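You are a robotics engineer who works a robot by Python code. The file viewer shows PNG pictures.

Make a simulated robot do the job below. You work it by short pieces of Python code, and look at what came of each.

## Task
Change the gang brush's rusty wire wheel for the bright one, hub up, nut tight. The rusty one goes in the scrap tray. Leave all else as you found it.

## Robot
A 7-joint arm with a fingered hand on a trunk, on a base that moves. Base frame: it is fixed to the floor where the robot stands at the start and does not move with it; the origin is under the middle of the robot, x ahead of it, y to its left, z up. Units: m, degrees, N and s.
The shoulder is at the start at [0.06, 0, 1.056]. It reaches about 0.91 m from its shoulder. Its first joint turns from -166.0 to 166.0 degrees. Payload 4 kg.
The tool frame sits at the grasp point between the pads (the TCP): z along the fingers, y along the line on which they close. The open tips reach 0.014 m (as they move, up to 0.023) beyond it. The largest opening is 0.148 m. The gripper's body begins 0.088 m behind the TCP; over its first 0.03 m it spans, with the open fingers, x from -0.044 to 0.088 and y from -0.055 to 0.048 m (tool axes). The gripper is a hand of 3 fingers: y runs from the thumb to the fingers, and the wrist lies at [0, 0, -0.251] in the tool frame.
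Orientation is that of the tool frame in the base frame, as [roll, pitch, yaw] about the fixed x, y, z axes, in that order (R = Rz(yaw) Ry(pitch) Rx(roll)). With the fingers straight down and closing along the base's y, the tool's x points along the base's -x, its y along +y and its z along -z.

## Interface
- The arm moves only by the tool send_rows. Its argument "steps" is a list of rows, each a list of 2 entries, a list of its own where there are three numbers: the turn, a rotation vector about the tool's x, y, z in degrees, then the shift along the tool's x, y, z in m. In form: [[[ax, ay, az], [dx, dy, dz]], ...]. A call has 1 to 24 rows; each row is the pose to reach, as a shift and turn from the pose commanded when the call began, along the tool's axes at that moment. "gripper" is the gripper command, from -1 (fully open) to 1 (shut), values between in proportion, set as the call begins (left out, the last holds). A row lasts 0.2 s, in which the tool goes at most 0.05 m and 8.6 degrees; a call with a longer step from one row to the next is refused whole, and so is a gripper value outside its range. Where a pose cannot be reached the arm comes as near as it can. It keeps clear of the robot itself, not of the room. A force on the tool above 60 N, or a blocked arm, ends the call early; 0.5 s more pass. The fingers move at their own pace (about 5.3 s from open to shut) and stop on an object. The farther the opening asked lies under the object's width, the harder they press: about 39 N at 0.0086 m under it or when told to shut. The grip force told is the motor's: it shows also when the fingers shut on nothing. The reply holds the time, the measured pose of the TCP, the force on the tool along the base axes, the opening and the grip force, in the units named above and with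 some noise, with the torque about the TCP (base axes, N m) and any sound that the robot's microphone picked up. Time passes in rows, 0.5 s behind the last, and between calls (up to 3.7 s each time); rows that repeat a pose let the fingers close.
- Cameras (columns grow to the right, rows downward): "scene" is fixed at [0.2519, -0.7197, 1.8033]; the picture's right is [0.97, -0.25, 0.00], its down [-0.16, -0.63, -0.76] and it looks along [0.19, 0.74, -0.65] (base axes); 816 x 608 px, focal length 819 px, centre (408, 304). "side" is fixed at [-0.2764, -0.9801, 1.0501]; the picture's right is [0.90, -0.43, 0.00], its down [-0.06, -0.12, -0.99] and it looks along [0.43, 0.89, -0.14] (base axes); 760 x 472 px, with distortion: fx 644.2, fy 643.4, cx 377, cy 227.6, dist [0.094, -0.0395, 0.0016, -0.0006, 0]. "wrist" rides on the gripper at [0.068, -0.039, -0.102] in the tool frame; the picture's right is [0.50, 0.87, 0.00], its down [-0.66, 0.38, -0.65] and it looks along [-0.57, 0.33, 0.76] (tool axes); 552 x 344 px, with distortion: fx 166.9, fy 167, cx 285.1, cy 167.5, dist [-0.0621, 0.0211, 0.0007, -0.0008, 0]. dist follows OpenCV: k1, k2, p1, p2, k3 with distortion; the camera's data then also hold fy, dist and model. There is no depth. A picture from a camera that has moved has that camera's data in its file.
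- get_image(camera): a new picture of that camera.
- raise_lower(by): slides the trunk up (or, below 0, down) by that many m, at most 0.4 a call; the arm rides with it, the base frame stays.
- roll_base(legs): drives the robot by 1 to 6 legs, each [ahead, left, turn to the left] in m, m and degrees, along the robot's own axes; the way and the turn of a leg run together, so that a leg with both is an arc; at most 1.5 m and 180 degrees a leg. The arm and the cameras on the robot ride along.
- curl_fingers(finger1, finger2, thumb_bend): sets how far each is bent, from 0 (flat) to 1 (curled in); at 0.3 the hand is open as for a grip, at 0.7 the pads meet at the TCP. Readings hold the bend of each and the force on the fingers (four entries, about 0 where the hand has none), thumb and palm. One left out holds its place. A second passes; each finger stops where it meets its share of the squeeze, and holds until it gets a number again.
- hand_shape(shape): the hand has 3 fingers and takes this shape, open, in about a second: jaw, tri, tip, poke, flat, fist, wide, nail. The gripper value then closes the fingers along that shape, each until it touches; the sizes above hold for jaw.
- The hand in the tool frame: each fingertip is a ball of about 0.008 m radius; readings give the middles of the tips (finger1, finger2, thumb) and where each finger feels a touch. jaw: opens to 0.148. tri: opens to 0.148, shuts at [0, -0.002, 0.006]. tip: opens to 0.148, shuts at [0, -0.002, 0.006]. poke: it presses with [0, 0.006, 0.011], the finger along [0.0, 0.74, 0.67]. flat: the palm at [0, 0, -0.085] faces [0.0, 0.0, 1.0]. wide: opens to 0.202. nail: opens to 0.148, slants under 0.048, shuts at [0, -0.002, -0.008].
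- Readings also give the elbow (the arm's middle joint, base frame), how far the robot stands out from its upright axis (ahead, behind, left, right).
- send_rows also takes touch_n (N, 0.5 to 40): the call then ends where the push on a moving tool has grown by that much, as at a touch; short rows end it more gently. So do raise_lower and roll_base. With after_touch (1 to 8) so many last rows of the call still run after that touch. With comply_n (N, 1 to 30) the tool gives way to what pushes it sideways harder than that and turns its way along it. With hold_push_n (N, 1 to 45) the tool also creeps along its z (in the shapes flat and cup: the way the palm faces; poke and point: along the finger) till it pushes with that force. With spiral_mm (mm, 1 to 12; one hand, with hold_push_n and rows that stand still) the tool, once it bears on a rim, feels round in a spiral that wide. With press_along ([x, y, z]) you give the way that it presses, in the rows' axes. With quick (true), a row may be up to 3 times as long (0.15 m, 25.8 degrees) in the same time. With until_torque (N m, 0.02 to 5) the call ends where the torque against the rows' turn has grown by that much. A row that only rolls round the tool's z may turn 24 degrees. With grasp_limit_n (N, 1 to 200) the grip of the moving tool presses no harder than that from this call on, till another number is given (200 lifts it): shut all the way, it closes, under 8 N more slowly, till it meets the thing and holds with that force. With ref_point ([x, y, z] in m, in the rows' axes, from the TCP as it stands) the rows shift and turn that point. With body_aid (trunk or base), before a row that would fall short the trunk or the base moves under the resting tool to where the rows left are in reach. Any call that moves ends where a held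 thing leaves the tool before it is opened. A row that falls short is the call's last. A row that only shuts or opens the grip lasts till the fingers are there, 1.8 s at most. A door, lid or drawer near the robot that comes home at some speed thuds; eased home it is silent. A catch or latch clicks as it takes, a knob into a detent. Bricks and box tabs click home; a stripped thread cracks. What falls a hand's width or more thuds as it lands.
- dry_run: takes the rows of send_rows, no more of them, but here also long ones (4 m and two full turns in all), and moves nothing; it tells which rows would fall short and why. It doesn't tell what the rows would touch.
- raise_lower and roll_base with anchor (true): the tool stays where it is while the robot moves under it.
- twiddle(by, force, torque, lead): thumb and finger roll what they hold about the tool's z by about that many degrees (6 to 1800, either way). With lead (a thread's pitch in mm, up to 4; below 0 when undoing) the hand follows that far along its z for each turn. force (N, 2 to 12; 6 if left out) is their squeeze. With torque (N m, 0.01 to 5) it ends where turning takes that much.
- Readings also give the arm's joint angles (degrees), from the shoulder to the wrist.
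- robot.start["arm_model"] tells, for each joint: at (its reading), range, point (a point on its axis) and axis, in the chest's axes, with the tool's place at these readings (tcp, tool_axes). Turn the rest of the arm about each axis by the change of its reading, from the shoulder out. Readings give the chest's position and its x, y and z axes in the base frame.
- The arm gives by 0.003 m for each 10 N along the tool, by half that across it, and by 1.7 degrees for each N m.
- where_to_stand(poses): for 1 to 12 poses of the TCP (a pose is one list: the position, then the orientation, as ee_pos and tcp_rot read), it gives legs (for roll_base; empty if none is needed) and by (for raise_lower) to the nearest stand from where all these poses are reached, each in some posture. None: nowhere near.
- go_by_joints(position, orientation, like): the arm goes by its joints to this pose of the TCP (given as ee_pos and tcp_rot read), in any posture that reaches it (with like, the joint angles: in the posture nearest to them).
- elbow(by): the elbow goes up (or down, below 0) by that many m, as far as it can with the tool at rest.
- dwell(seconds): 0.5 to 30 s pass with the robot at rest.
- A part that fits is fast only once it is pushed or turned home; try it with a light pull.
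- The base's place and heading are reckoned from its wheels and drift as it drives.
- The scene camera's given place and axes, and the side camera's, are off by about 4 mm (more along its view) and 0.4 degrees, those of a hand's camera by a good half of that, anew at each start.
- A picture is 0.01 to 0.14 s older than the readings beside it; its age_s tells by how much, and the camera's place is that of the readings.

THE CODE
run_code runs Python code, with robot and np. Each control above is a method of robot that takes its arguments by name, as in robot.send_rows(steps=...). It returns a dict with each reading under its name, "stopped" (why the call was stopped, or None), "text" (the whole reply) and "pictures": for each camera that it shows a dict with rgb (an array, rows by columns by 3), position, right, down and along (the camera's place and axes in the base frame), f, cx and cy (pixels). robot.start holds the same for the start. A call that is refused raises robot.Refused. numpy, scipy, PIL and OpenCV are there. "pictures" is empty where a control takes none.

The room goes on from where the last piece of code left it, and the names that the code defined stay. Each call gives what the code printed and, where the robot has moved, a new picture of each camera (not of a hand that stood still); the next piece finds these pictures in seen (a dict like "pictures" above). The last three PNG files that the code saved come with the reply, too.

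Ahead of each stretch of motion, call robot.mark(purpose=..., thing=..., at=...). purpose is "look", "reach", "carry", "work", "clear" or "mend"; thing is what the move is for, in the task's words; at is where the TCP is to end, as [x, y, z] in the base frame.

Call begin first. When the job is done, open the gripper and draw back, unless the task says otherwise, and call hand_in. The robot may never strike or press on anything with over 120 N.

Request:
begin()

```text
The code runs in /workdir/runs/start0.
t: 0.0
ee_pos: [0.2939, -0.1834, 1.1452]
tcp_rot: [-180.0, 0.0, 180.0]
wrist_force: [-0.6, 0.4, -0.7]
ft_torque: [0.01, 0.03, 0.0]
gripper_width: 0.1478
finger_force: 0.1
shape: jaw
bend: [0.3, 0.3, 0.3]
finger forces: [0.0, 0.1, 0.0, 0.1, 0.1, 0.0]
fingertips: [[0.0712, 0.0406, 0.0062], [-0.0713, 0.0409, 0.0056], [0.0002, -0.0817, 0.0059]]
joint angles: [7.9, -12.4, -24.6, 107.1, -5.2, 84.2, -121.5]
elbow: [0.0171, -0.0104, 1.3937]
trunk travel left (down, up): [-0.491, 0.099]
robot x, y, heading: [0.0034, 0.0023, -0.4]
stands out: [0.377, 0.285, 0.33, 0.273]
chest position: [-0.0, 0.0004, 1.0553]
chest axes: [[1.0, 0.0, 0.0], [0.0, 1.0, 0.0], [0.0, 0.0, 1.0]]
at 0 s; pictures: scene, wrist, side
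```

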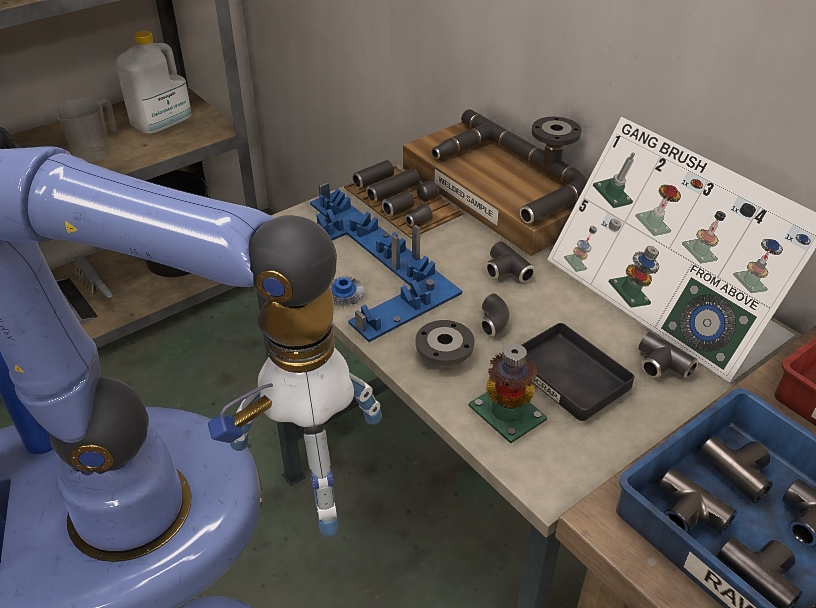

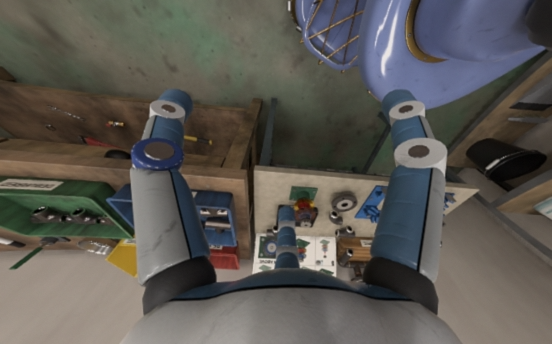

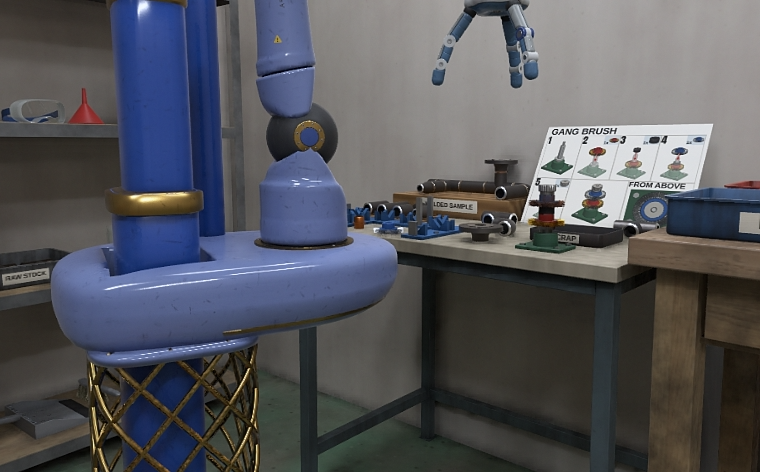

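```python
import cv2, json
from PIL import Image
P=robot.start['pictures']
for k,v in P.items():
    print(k,{a:(b if a!='rgb' else b.shape) for a,b in v.items()})
print(robot.start.keys())
print(robot.start['arm_model'])
def crop(pic,box,s,name):
    im=Image.fromarray(pic['rgb'] if isinstance(pic,dict) else pic).crop(box)
    im=im.resize((int(im.width*s),int(im.height*s)),Image.BICUBIC); im.save(name)
crop(P['scene'],(540,100,816,390),4,'a.png')
crop(P['scene'],(440,310,660,460),5,'b.png')
crop(P['side'],(480,110,730,270),5,'c.png')
```

```text
scene {'position': array([ 0.2519, -0.7197,  1.8033]), 'right': array([ 0.9672, -0.2541,  0.    ]), 'down': array([-0.1649, -0.6276, -0.7609]), 'along': array([ 0.1933,  0.7359, -0.6489]), 'f': 818.9, 'cx': 408.0, 'cy': 304.0, 'age_s': 0.029, 'rgb': (608, 816, 3)}
wrist {'position': array([ 0.2259, -0.2213,  1.2467]), 'right': array([-4.994e-01,  8.663e-01,  2.000e-04]), 'down': array([0.6556, 0.3777, 0.6539]), 'along': array([ 0.5664,  0.3268, -0.7566]), 'f': 166.9, 'cx': 285.1, 'cy': 167.5, 'fy': 167.0, 'dist': array([-0.0621,  0.0211,  0.0007, -0.0008,  0.    ]), 'model': 'radial', 'age_s': 0.022, 'rgb': (344, 552, 3)}
side {'position': array([-0.2764, -0.9801,  1.0501]), 'right': array([ 0.9026, -0.4306,  0.    ]), 'down': array([-0.0584, -0.1223, -0.9908]), 'along': array([ 0.4266,  0.8942, -0.1355]), 'f': 644.2, 'cx': 377.0, 'cy': 227.6, 'fy': 643.4, 'dist': array([ 0.094 , -0.0395,  0.0016, -0.0006,  0.    ]), 'model': 'radial', 'age_s': 0.045, 'rgb': (472, 760, 3)}
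dict_keys(['stopped', 'text', 't', 'ee_pos', 'tcp_rot', 'wrist_force', 'ft_torque', 'gripper_width', 'finger_force', 'shape', 'bend', 'finger forces', 'fingertips', 'joint angles', 'elbow', 'trunk travel left (down, up)', 'robot x, y, heading', 'stands out', 'chest position', 'chest axes', 'pictures', 'arm_model'])
{'at': [7.86, -12.38, -24.64, 107.09, -5.16, 84.22, -121.48], 'range': [[-164.0, 164.0], [-84.0, 118.0], [-147.0, 147.0], [2.0, 147.0], [-164.0, 164.0], [-115.0, 115.0], [-172.0, 172.0]], 'point': [[0.06, 0.0, -0.1617], [0.06, 0.0, 0.0002], [0.0386, 0.0029, 0.0988], [0.0186, -0.0097, 0.3361], [0.1078, -0.0682, 0.3618], [0.2944, -0.1824, 0.3397], [0.2944, -0.1824, 0.2697]], 'axis': [[0.0, 0.0, -1.0], [0.1368, 0.9906, 0.0], [-0.2124, 0.0293, 0.9767], [0.5278, 0.8447, 0.0894], [0.8485, -0.5195, -0.1008], [0.5222, 0.8528, 0.0], [0.0, 0.0, -1.0]], 'slides': [False, False, False, False, False, False, False], 'tcp': [0.2944, -0.1824, 0.089], 'tool_axes': [[-1.0, 0.0, 0.0], [0.0, 1.0, 0.0], [0.0, 0.0, -1.0]]}
at 0 s; pictures: a.png, b.png, c.png
```

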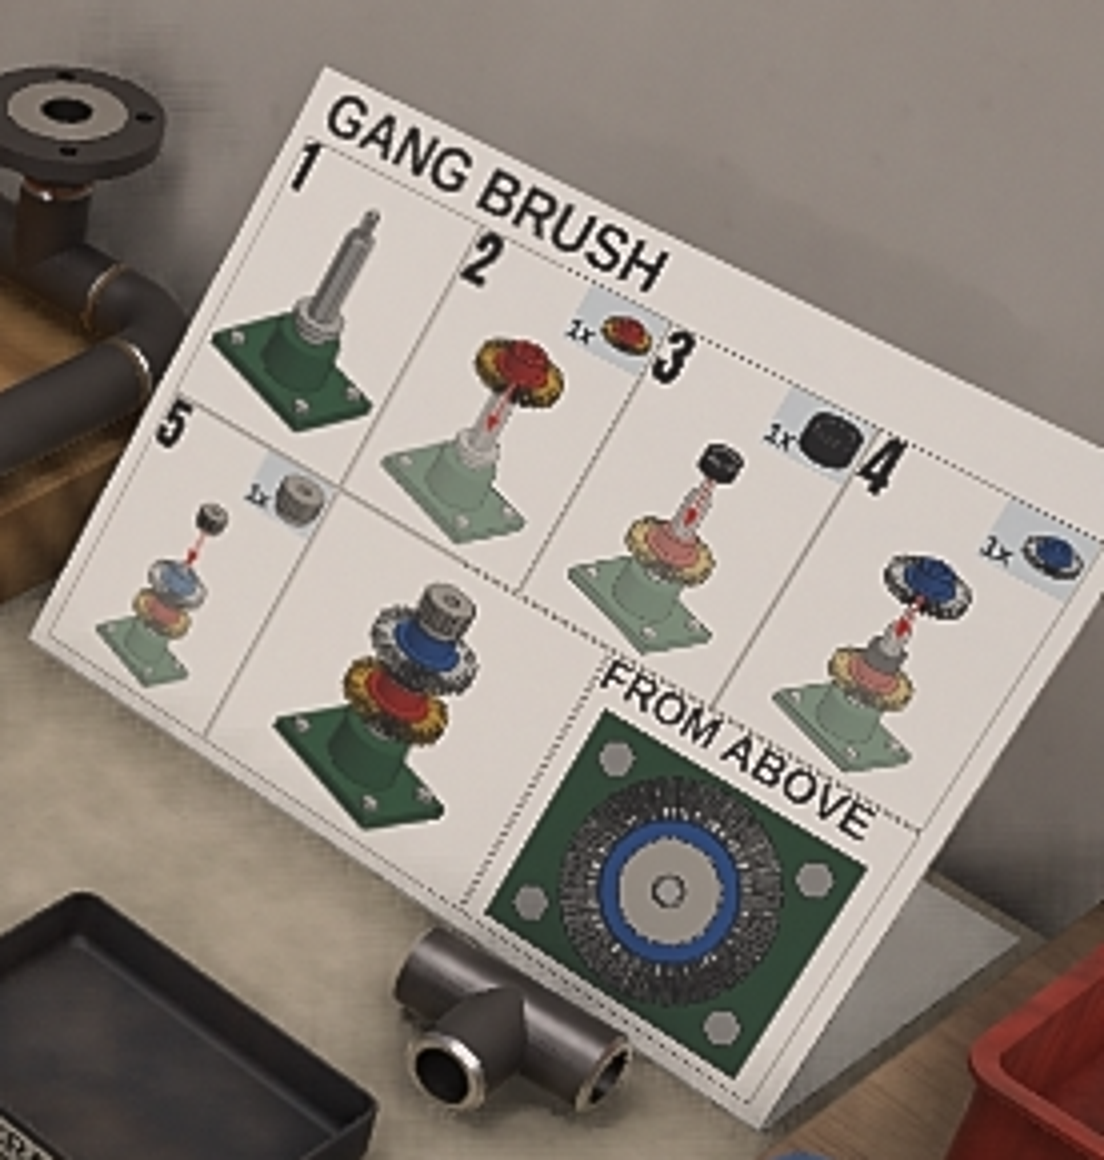

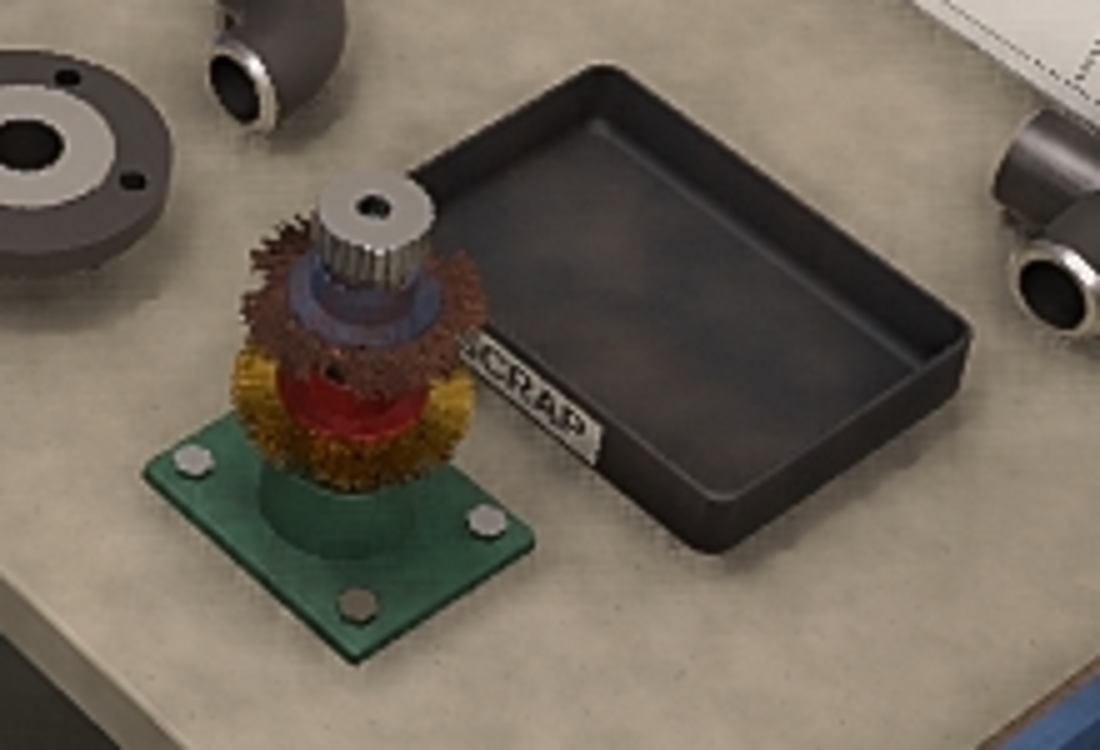

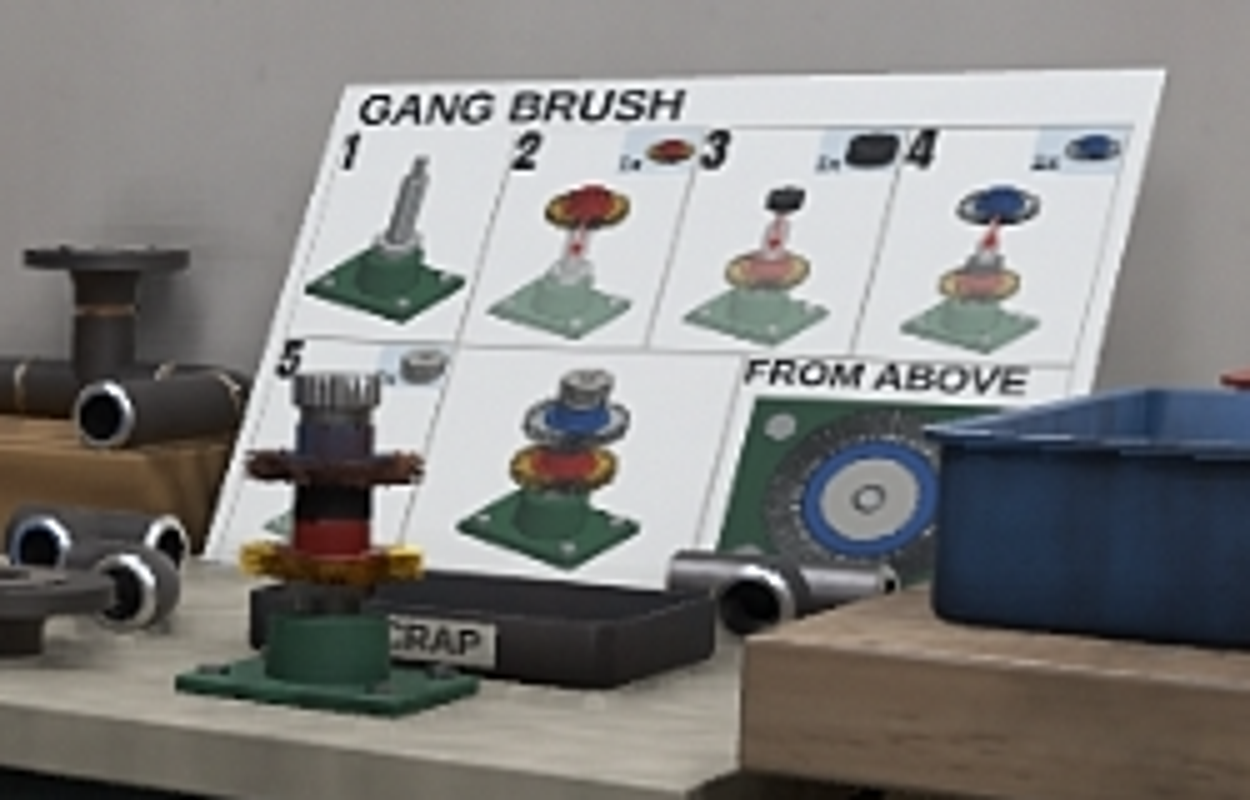

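```python
def grab(cam,n=6):
    acc=None
    for i in range(n):
        r=robot.get_image(camera=cam); p=r['pictures'][cam]
        acc=p['rgb'].astype(float) if acc is None else acc+p['rgb']
    p=dict(p); p['rgbf']=acc/n; p['rgb']=np.clip(acc/n+.5,0,255).astype(np.uint8)
    p['ee_pos']=r.get('ee_pos'); p['tcp_rot']=r.get('tcp_rot'); p['t']=r.get('t')
    return p
S0=grab('scene'); D0=grab('side'); W0=grab('wrist')
print(S0['t'],D0['t'],W0['t'])
def cropg(pic,box,s,name,step=10,gain=1.0,marks=None):
    a=pic['rgb'] if isinstance(pic,dict) else pic
    x0,y0,x1,y1=box
    im=cv2.resize(a[y0:y1,x0:x1],None,fx=s,fy=s,interpolation=cv2.INTER_CUBIC)
    im=np.clip(im.astype(float)*gain,0,255).astype(np.uint8).copy()
    if step:
      for x in range((x0//step+1)*step,x1,step):
        X=int((x-x0+.5)*s); cv2.line(im,(X,0),(X,10),(255,255,0),1); cv2.putText(im,str(x),(X-14,24),0,.42,(255,255,0),1)
      for y in range((y0//step+1)*step,y1,step):
        Y=int((y-y0+.5)*s); cv2.line(im,(0,Y),(10,Y),(255,255,0),1); cv2.putText(im,str(y),(12,Y+4),0,.42,(255,255,0),1)
    if marks is not None:
        for m in marks:
            cv2.circle(im,(int((m[0]-x0+.5)*s),int((m[1]-y0+.5)*s)),1,(0,255,0),-1)
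    Image.fromarray(im).save(name)
cropg(S0,(300,250,400,330),10,'a.png')
cropg(D0,(330,190,430,250),11,'b.png')
cropg(D0,(505,175,585,260),12,'c.png')
```

```text
None None None
at 0 s; pictures: a.png, b.png, c.png
```

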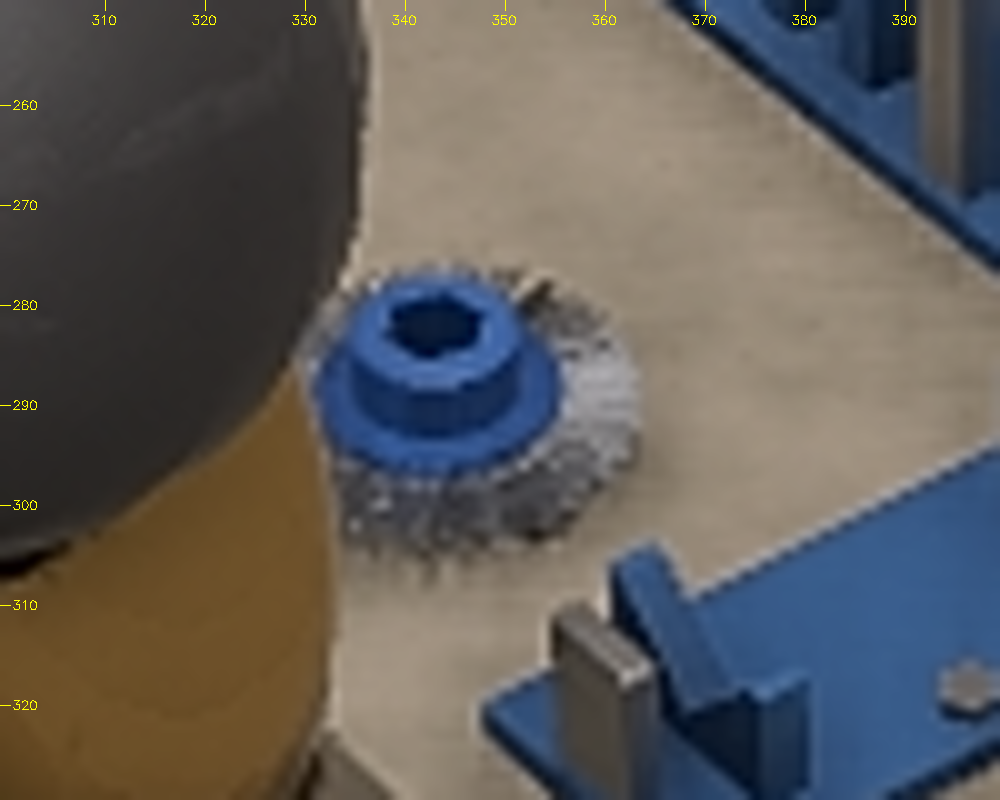

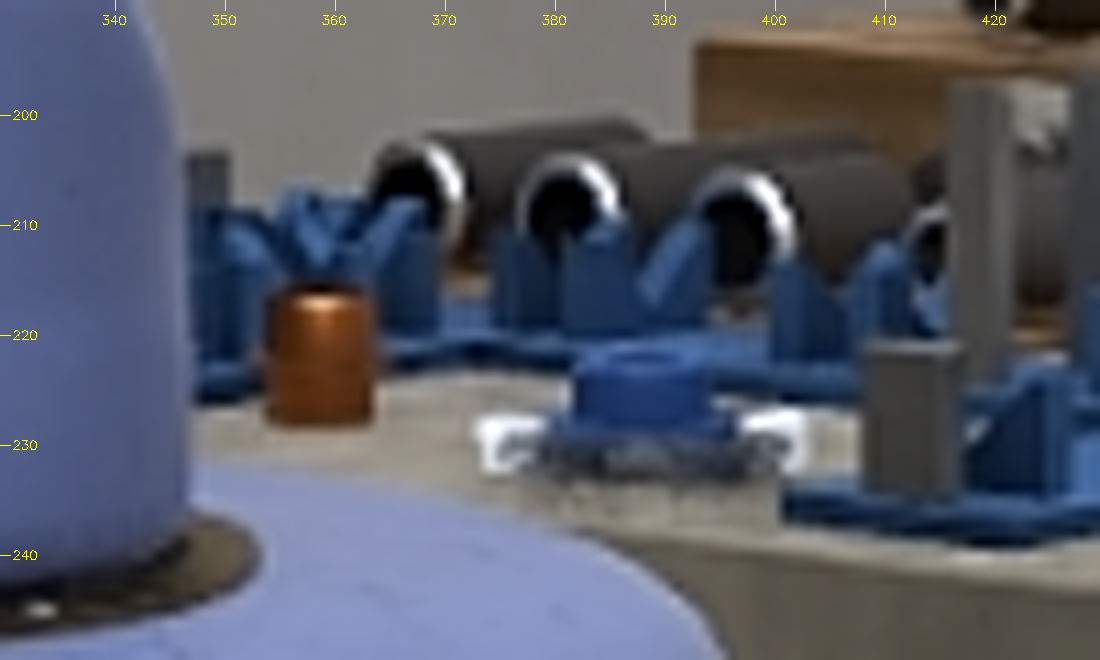

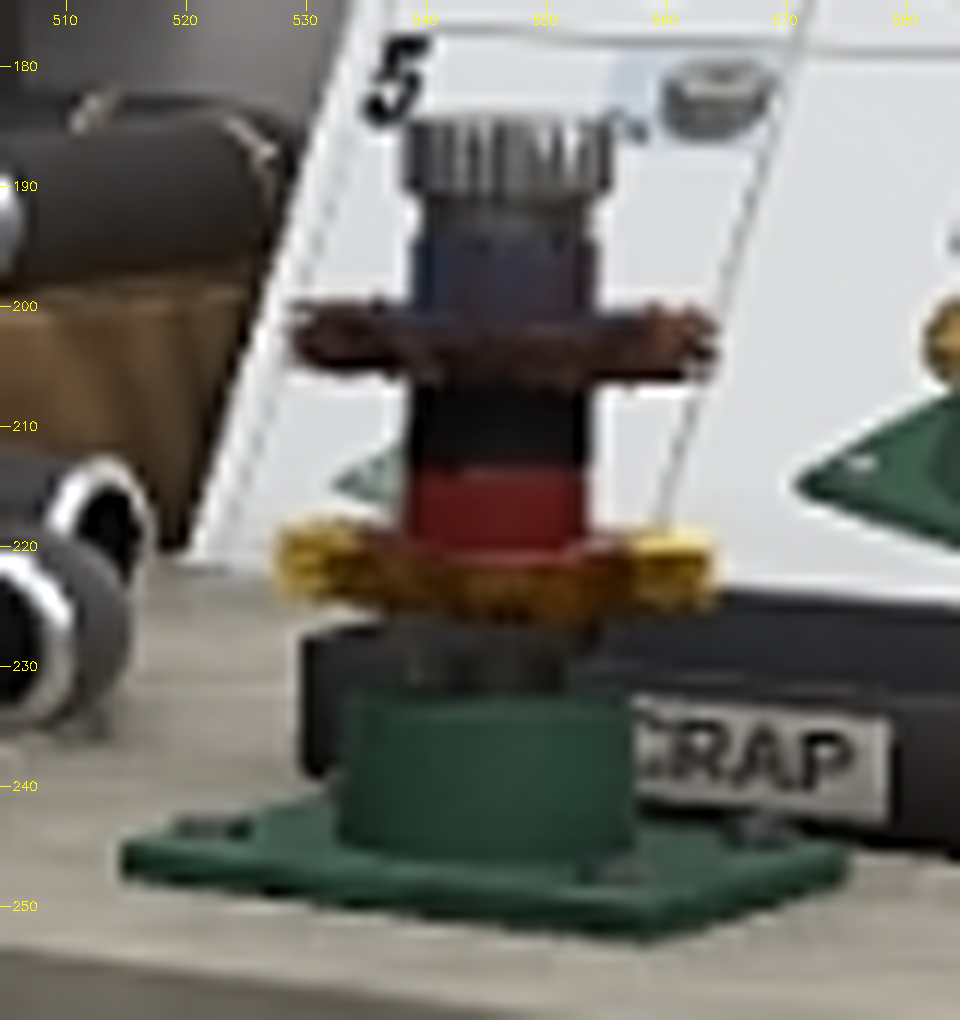

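```python
from scipy.spatial.transform import Rotation as Rot
from scipy.optimize import least_squares
def camR(p): return np.array([p['right'],p['down'],p['along']],float)
def camK(p): return np.array([[p['f'],0,p['cx']],[0,p.get('fy',p['f']),p['cy']],[0,0,1.]])
def ray(p,uv):
    d=np.array(p.get('dist',np.zeros(5)),float)
    n=cv2.undistortPointsIter(np.array([[uv]],float),camK(p),d,None,None,(3,100,1e-10))[0,0]
    v=camR(p).T@np.array([n[0],n[1],1.]); return np.array(p['position'],float),v/np.linalg.norm(v)
def proj(p,X):
    X=np.atleast_2d(np.array(X,float)); c=(X-p['position'])@camR(p).T
    uv,_=cv2.projectPoints(c,np.zeros(3),np.zeros(3),camK(p),np.array(p.get('dist',np.zeros(5)),float))
    return uv[:,0]
def tri(*obs):
    A=np.zeros((3,3));b=np.zeros(3)
    for p,uv in obs:
        o,v=ray(p,uv); M=np.eye(3)-np.outer(v,v); A+=M; b+=M@o
    X=np.linalg.solve(A,b)
    return X.round(4),[ (proj(p,X)[0]-uv).round(1) for p,uv in obs]
def onz(p,uv,z):
    o,v=ray(p,uv); return o+v*(z-o[2])/v[2]
np.set_printoptions(precision=4,suppress=True)
print('nut top',tri((S0,(514.5,351.2)),(D0,(546.9,184.6))))
print('wheel top',tri((S0,(343,282.2)),(D0,(387.8,222))))
print('plate near corner',tri((S0,(511,442.3)),(D0,(558.5,253))))
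print('plate left corner',tri((S0,(468.3,405)),(D0,(514.5,248))))
print('plate right corner',tri((S0,(546.5,419)),(D0,(575.3,247.5))))
S1=grab('scene',20)
cropg(S1,(590,140,650,215),14,'a.png')
cropg(S1,(325,268,365,305),26,'b.png',gain=1.6)
cropg(S1,(485,335,545,415),13,'c.png')
```

```text
nut top (array([0.6312, 0.0953, 0.9556]), [array([0.5, 0.3]), array([-0.4, -0.2])])
wheel top (array([0.4372, 0.4561, 0.8456]), [array([0.7, 0.4]), array([-0.6, -0.3])])
plate near corner (array([0.6156, 0.035 , 0.8206]), [array([0.7, 0.5]), array([-0.6, -0.2])])
plate left corner (array([0.5761, 0.1263, 0.8198]), [array([0.7, 0.5]), array([-0.6, -0.2])])
plate right corner (array([0.6857, 0.0641, 0.8225]), [array([0.6, 0.4]), array([-0.5, -0.2])])
at 0 s; pictures: a.png, b.png, c.png
```

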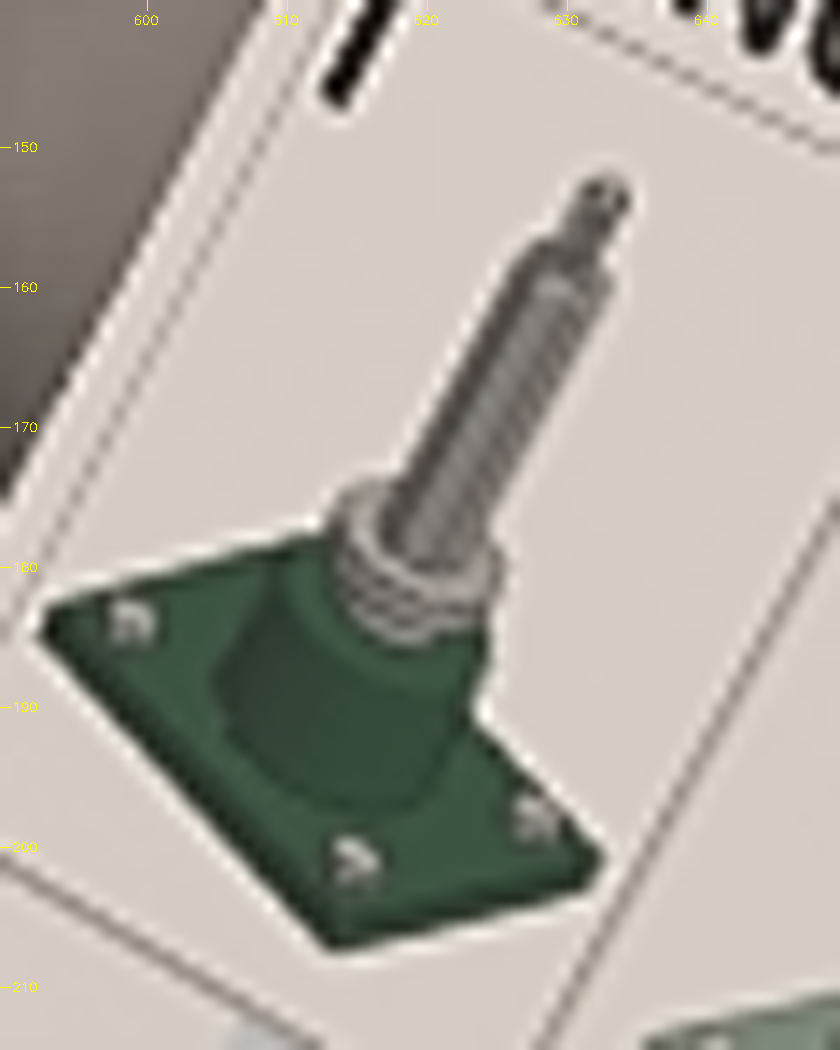

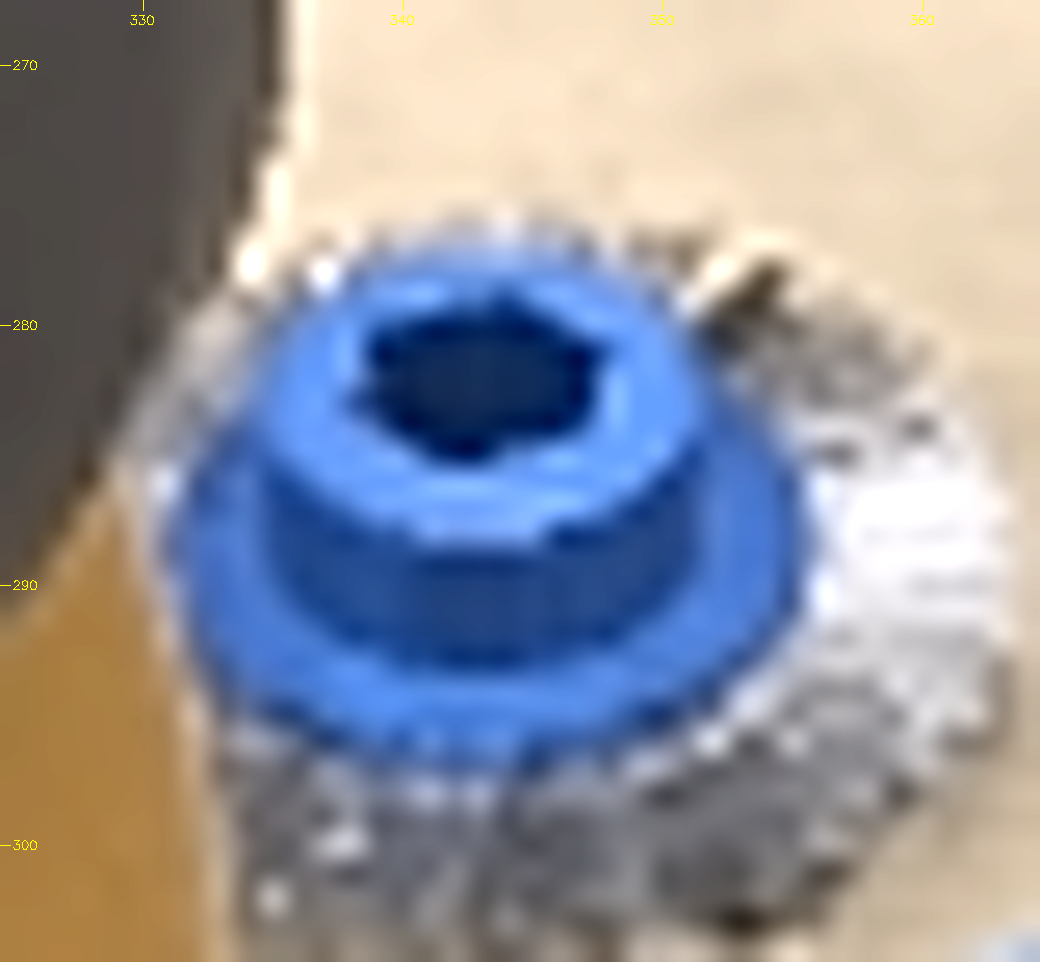

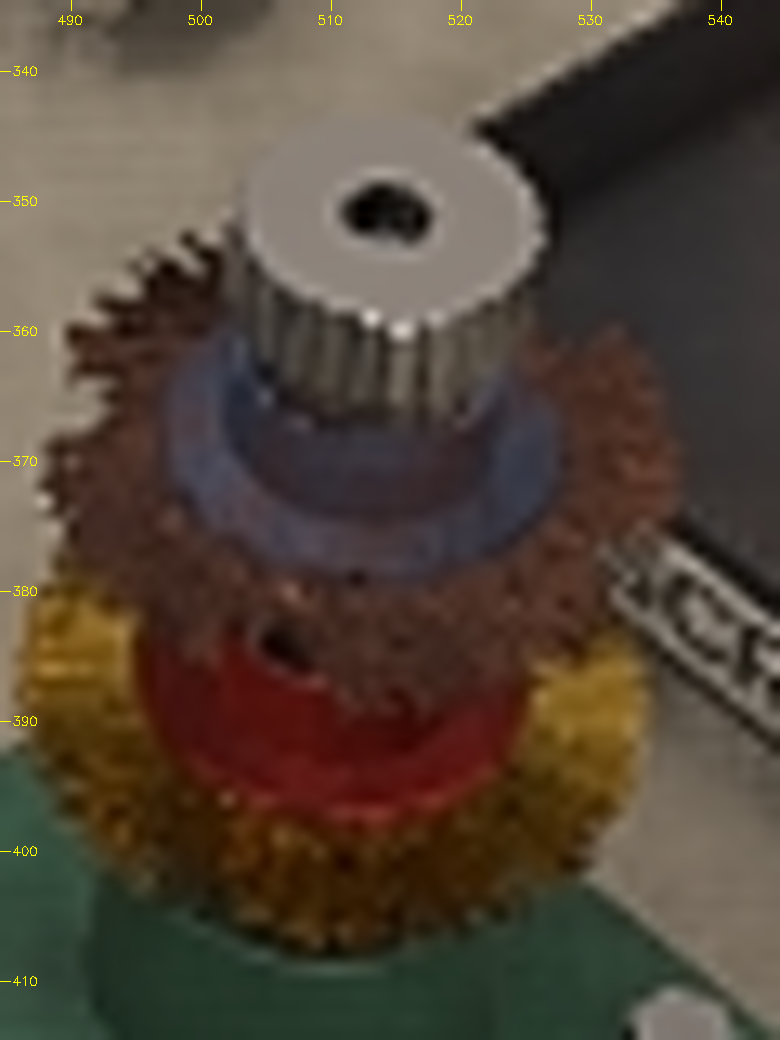

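```python
def topview(p,z,xr,yr,res,name,grid=0.05,gain=1.0,marks=None):
    xs=np.arange(xr[1],xr[0],-res); ys=np.arange(yr[1],yr[0],-res)
    Y,X=np.meshgrid(ys,xs)
    uv=proj(p,np.stack([X.ravel(),Y.ravel(),np.full(X.size,z)],1)).astype(np.float32)
    im=cv2.remap(p['rgb'],uv[:,0].reshape(X.shape),uv[:,1].reshape(X.shape),cv2.INTER_CUBIC)
    im=np.clip(im.astype(float)*gain,0,255).astype(np.uint8).copy()
    if grid:
      for x in np.arange(np.ceil(xr[0]/grid)*grid,xr[1],grid):
        r=int((xr[1]-x)/res); cv2.putText(im,'%.3f'%x,(0,r),0,.4,(255,255,0),1)
        for y in np.arange(np.ceil(yr[0]/grid)*grid,yr[1],grid):
            c=int((yr[1]-y)/res); cv2.circle(im,(c,r),1,(255,255,0),-1)
      for y in np.arange(np.ceil(yr[0]/grid)*grid,yr[1],grid):
        c=int((yr[1]-y)/res); cv2.putText(im,'%.3f'%y,(c-15,12),0,.4,(255,255,0),1)
    if marks is not None:
        for m in marks:
            cv2.circle(im,(int(round((yr[1]-m[1])/res)),int(round((xr[1]-m[0])/res))),int(round(m[2]/res)),(0,255,0),1)
    if name: Image.fromarray(im).save(name)
    return im
topview(S1,0.8205,(0.25,1.0),(-0.25,0.7),0.0008,'a.png')
for nm,uv in dict(a=(560,322.5),b=(634.5,375),c=(584,410)).items(): print(nm,onz(S1,uv,0.847))
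print('tray corner',tri((S0,(584,409.5)),(D0,(603,234.5))))
for yaw in (180,200,225,270,135,90):
    poses=[[0.631,0.095,0.95,180,0,yaw],[0.631,0.095,1.03,180,0,yaw],[0.437,0.456,0.84,180,0,yaw],[0.437,0.456,1.0,180,0,yaw],[0.76,0.12,0.845,180,0,yaw],[0.76,0.12,1.0,180,0,yaw]]
    print(yaw,robot.where_to_stand(poses=poses)['text'])
cropg(W0,(0,0,552,344),2,'b.png',step=50)
```

```text
a [0.7818 0.2488 0.847 ]
b [0.8492 0.0979 0.847 ]
c [0.7379 0.0481 0.847 ]
tray corner (array([0.7382, 0.0438, 0.8503]), [array([1.6, 1. ]), array([-1.4, -0.4])])
180 legs: [[0.225, 0.0, 0.0]]
by: 0.0
200 legs: [[0.225, 0.0, 0.0]]
by: 0.0
225 legs: [[0.225, 0.0, 0.0]]
by: 0.0
270 legs: [[0.225, 0.0, 0.0]]
by: 0.0
135 legs: [[0.225, 0.0, 0.0]]
by: 0.0
90 legs: [[0.225, 0.0, 0.0]]
by: 0.0
at 0 s; pictures: scene, wrist, side, a.png, b.png
```

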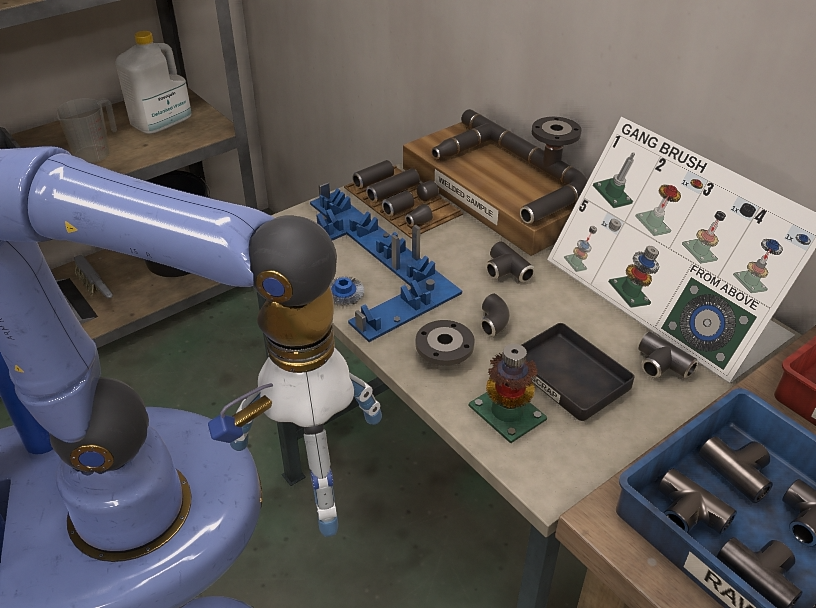

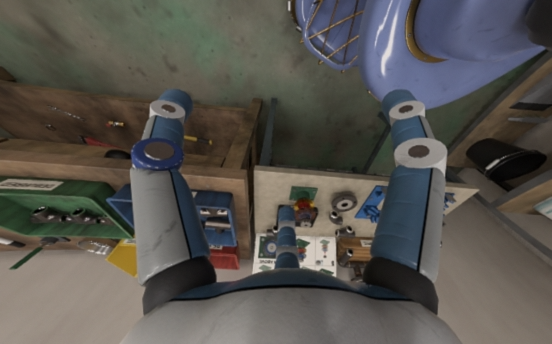

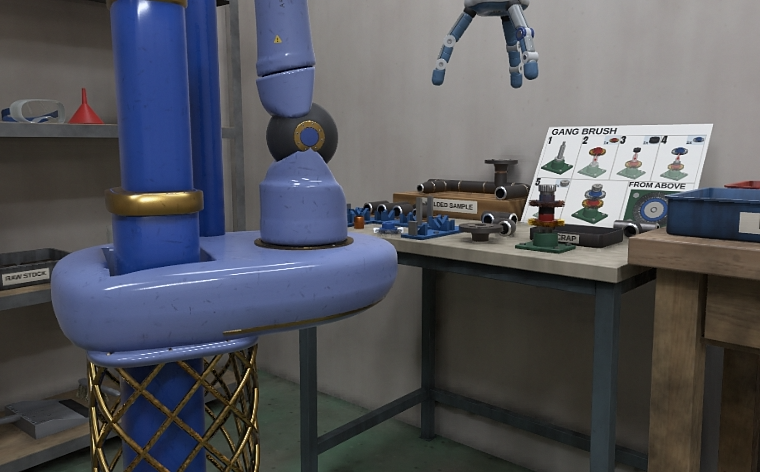

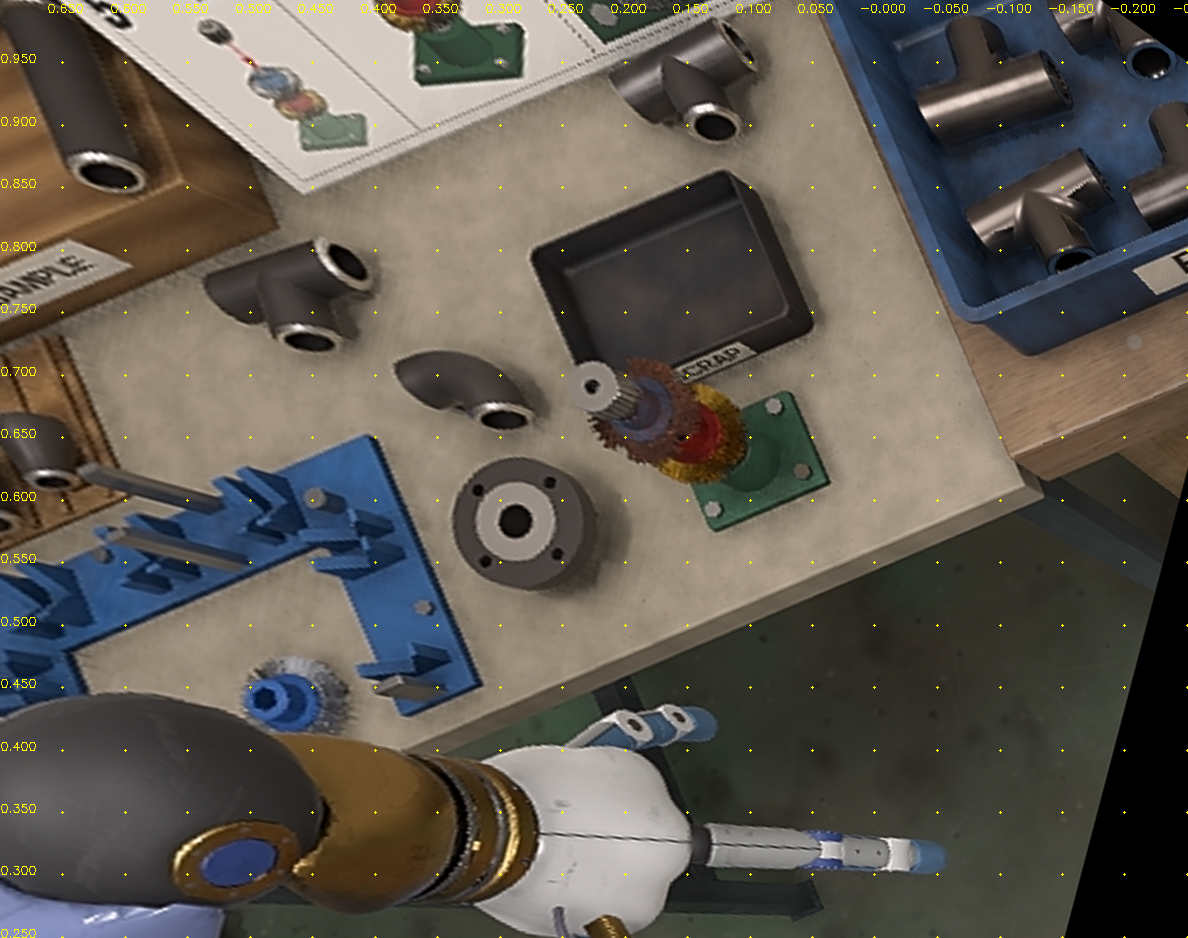

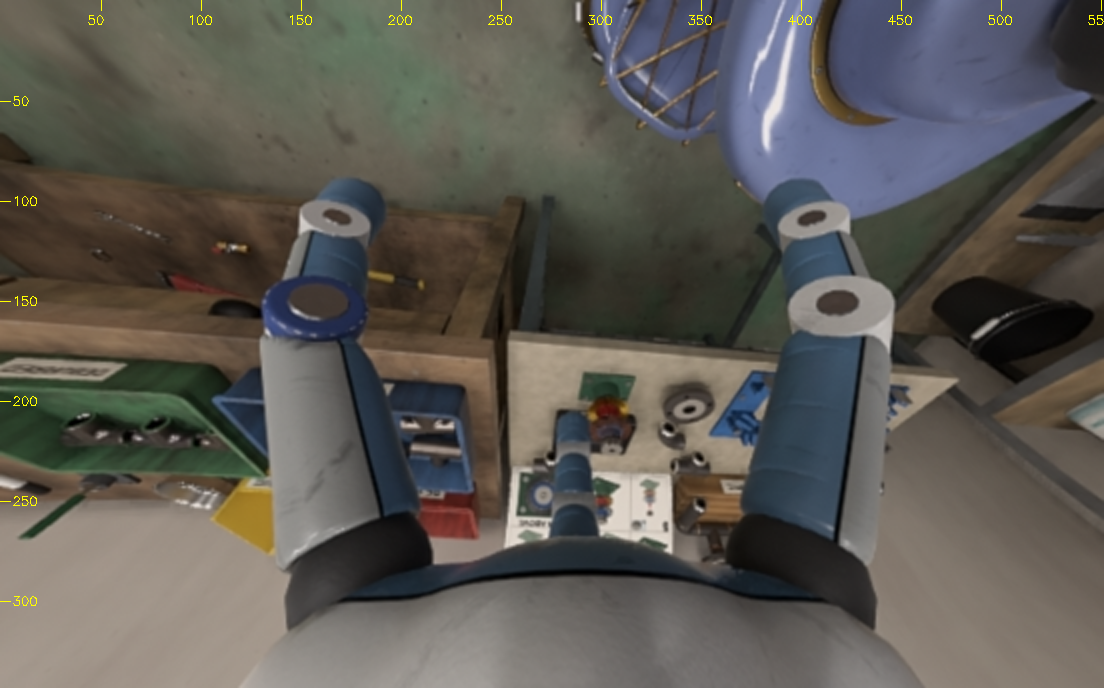

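```python
robot.mark(purpose="reach",thing="gang brush's nut",at=[0.631,0.095,0.962])
r=robot.roll_base(legs=[[0.19,0.05,0]]); print(r['text'])
r=robot.hand_shape(shape='tip'); print(r['text'])
last=r
```

```text
t: 2.1
ee_pos: [0.4836, -0.1284, 1.1442]
tcp_rot: [180.0, 0.0, -179.7]
wrist_force: [-1.3, 0.5, 0.8]
ft_torque: [0.02, 0.0, 0.04]
gripper_width: 0.1478
finger_force: 0.1
shape: jaw
bend: [0.3, 0.3, 0.3]
finger forces: [0.0, 0.0, 0.1, 0.0, 0.1, 0.1]
fingertips: [[0.0712, 0.0406, 0.0062], [-0.0713, 0.0409, 0.0056], [0.0002, -0.0817, 0.0059]]
joint angles: [7.9, -12.4, -24.6, 107.1, -5.2, 84.2, -121.5]
elbow: [0.2046, 0.0426, 1.3922]
trunk travel left (down, up): [-0.491, 0.099]
robot x, y, heading: [0.188, 0.0536, 0.4]
stands out: [0.377, 0.339, 0.33, 0.306]
chest position: [0.1883, 0.0514, 1.0564]
chest axes: [[1.0, 0.0057, -0.0001], [-0.0057, 1.0, -0.0001], [0.0001, 0.0001, 1.0]]
t: 3.0
ee_pos: [0.4831, -0.1287, 1.1443]
tcp_rot: [180.0, 0.0, -179.7]
wrist_force: [-0.7, 0.0, 0.3]
ft_torque: [0.01, 0.01, 0.02]
gripper_width: 0.1478
finger_force: 0.1
shape: tip
bend: [0.3, 0.3, 0.3]
finger forces: [0.0, 0.0, 0.0, 0.0, 0.1, 0.0]
fingertips: [[0.0712, 0.0406, 0.0062], [-0.0713, 0.0409, 0.0056], [0.0002, -0.0817, 0.0059]]
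joint angles: [7.9, -12.4, -24.6, 107.1, -5.2, 84.2, -121.5]
elbow: [0.2043, 0.0407, 1.3914]
trunk travel left (down, up): [-0.491, 0.099]
robot x, y, heading: [0.1876, 0.0535, 0.4]
stands out: [0.377, 0.339, 0.33, 0.306]
chest position: [0.1878, 0.0512, 1.0564]
chest axes: [[1.0, 0.0057, 0.0], [-0.0057, 1.0, 0.0], [0.0, 0.0, 1.0]]
at 3 s; pictures: scene, wrist, side
```

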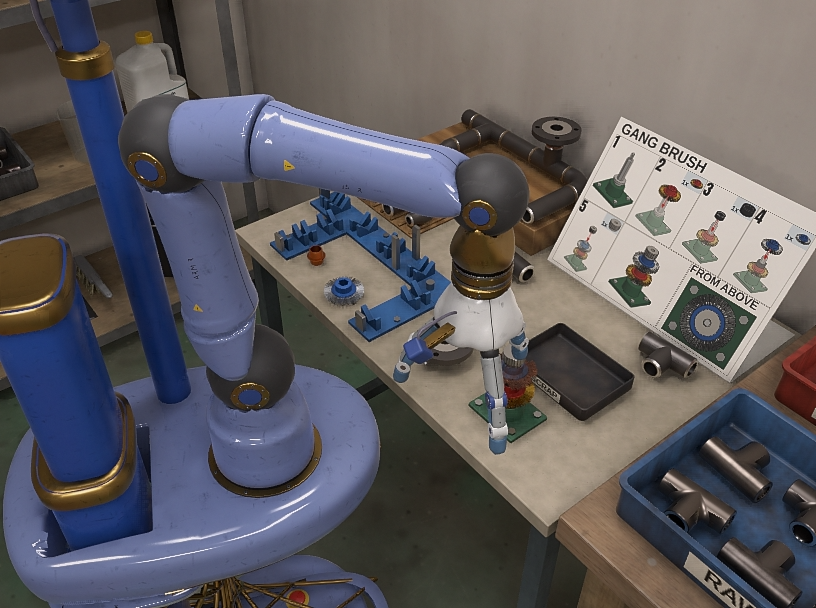

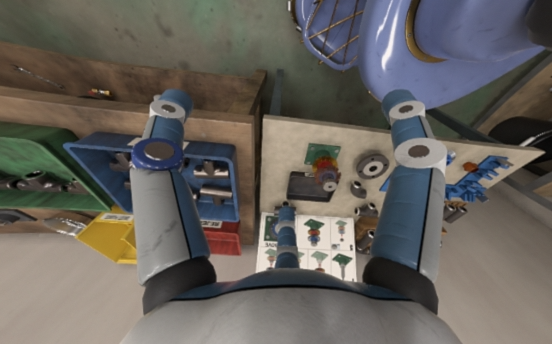

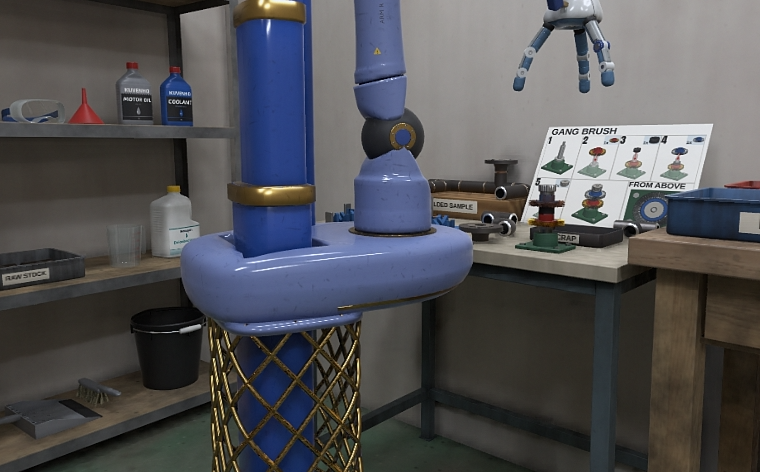

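```python
def Rof(r): return Rot.from_euler('xyz',r['tcp_rot'],degrees=True)
def tips(r): return np.array(r['ee_pos'])+Rof(r).apply(np.array(r['fingertips']))
S2=grab('scene',10); D2=grab('side',10); W2=grab('wrist',10); r2=last
T=tips(last); print(T); print(proj(S2,T)); print(proj(D2,T))
def ballmarks(p,T,rad=0.008):
    out=[]
    for t in T:
        v=t-p['position']; v/=np.linalg.norm(v); a=np.cross(v,[0,0,1]); a/=np.linalg.norm(a); b=np.cross(v,a)
        out+=list(proj(p,[t]+[t+rad*(np.cos(q)*a+np.sin(q)*b) for q in np.linspace(0,6.283,24,endpoint=False)]))
    return out
cropg(S2,(380,320,540,465),7,'a.png',marks=ballmarks(S2,T))
cropg(D2,(500,30,630,105),9,'b.png',marks=ballmarks(D2,T))
cropg(S2,(280,225,400,325),9,'c.png')
```

```text
[[ 0.4117 -0.0885  1.1381]
 [ 0.5542 -0.0874  1.1387]
 [ 0.4833 -0.2104  1.1384]]
[[402.8348 377.8854]
 [520.9415 354.6211]
 [498.864  446.5389]]
[[519.6457  85.6222]
 [585.7558  87.6149]
 [608.3205  80.3727]]
at 3 s; pictures: a.png, b.png, c.png
```

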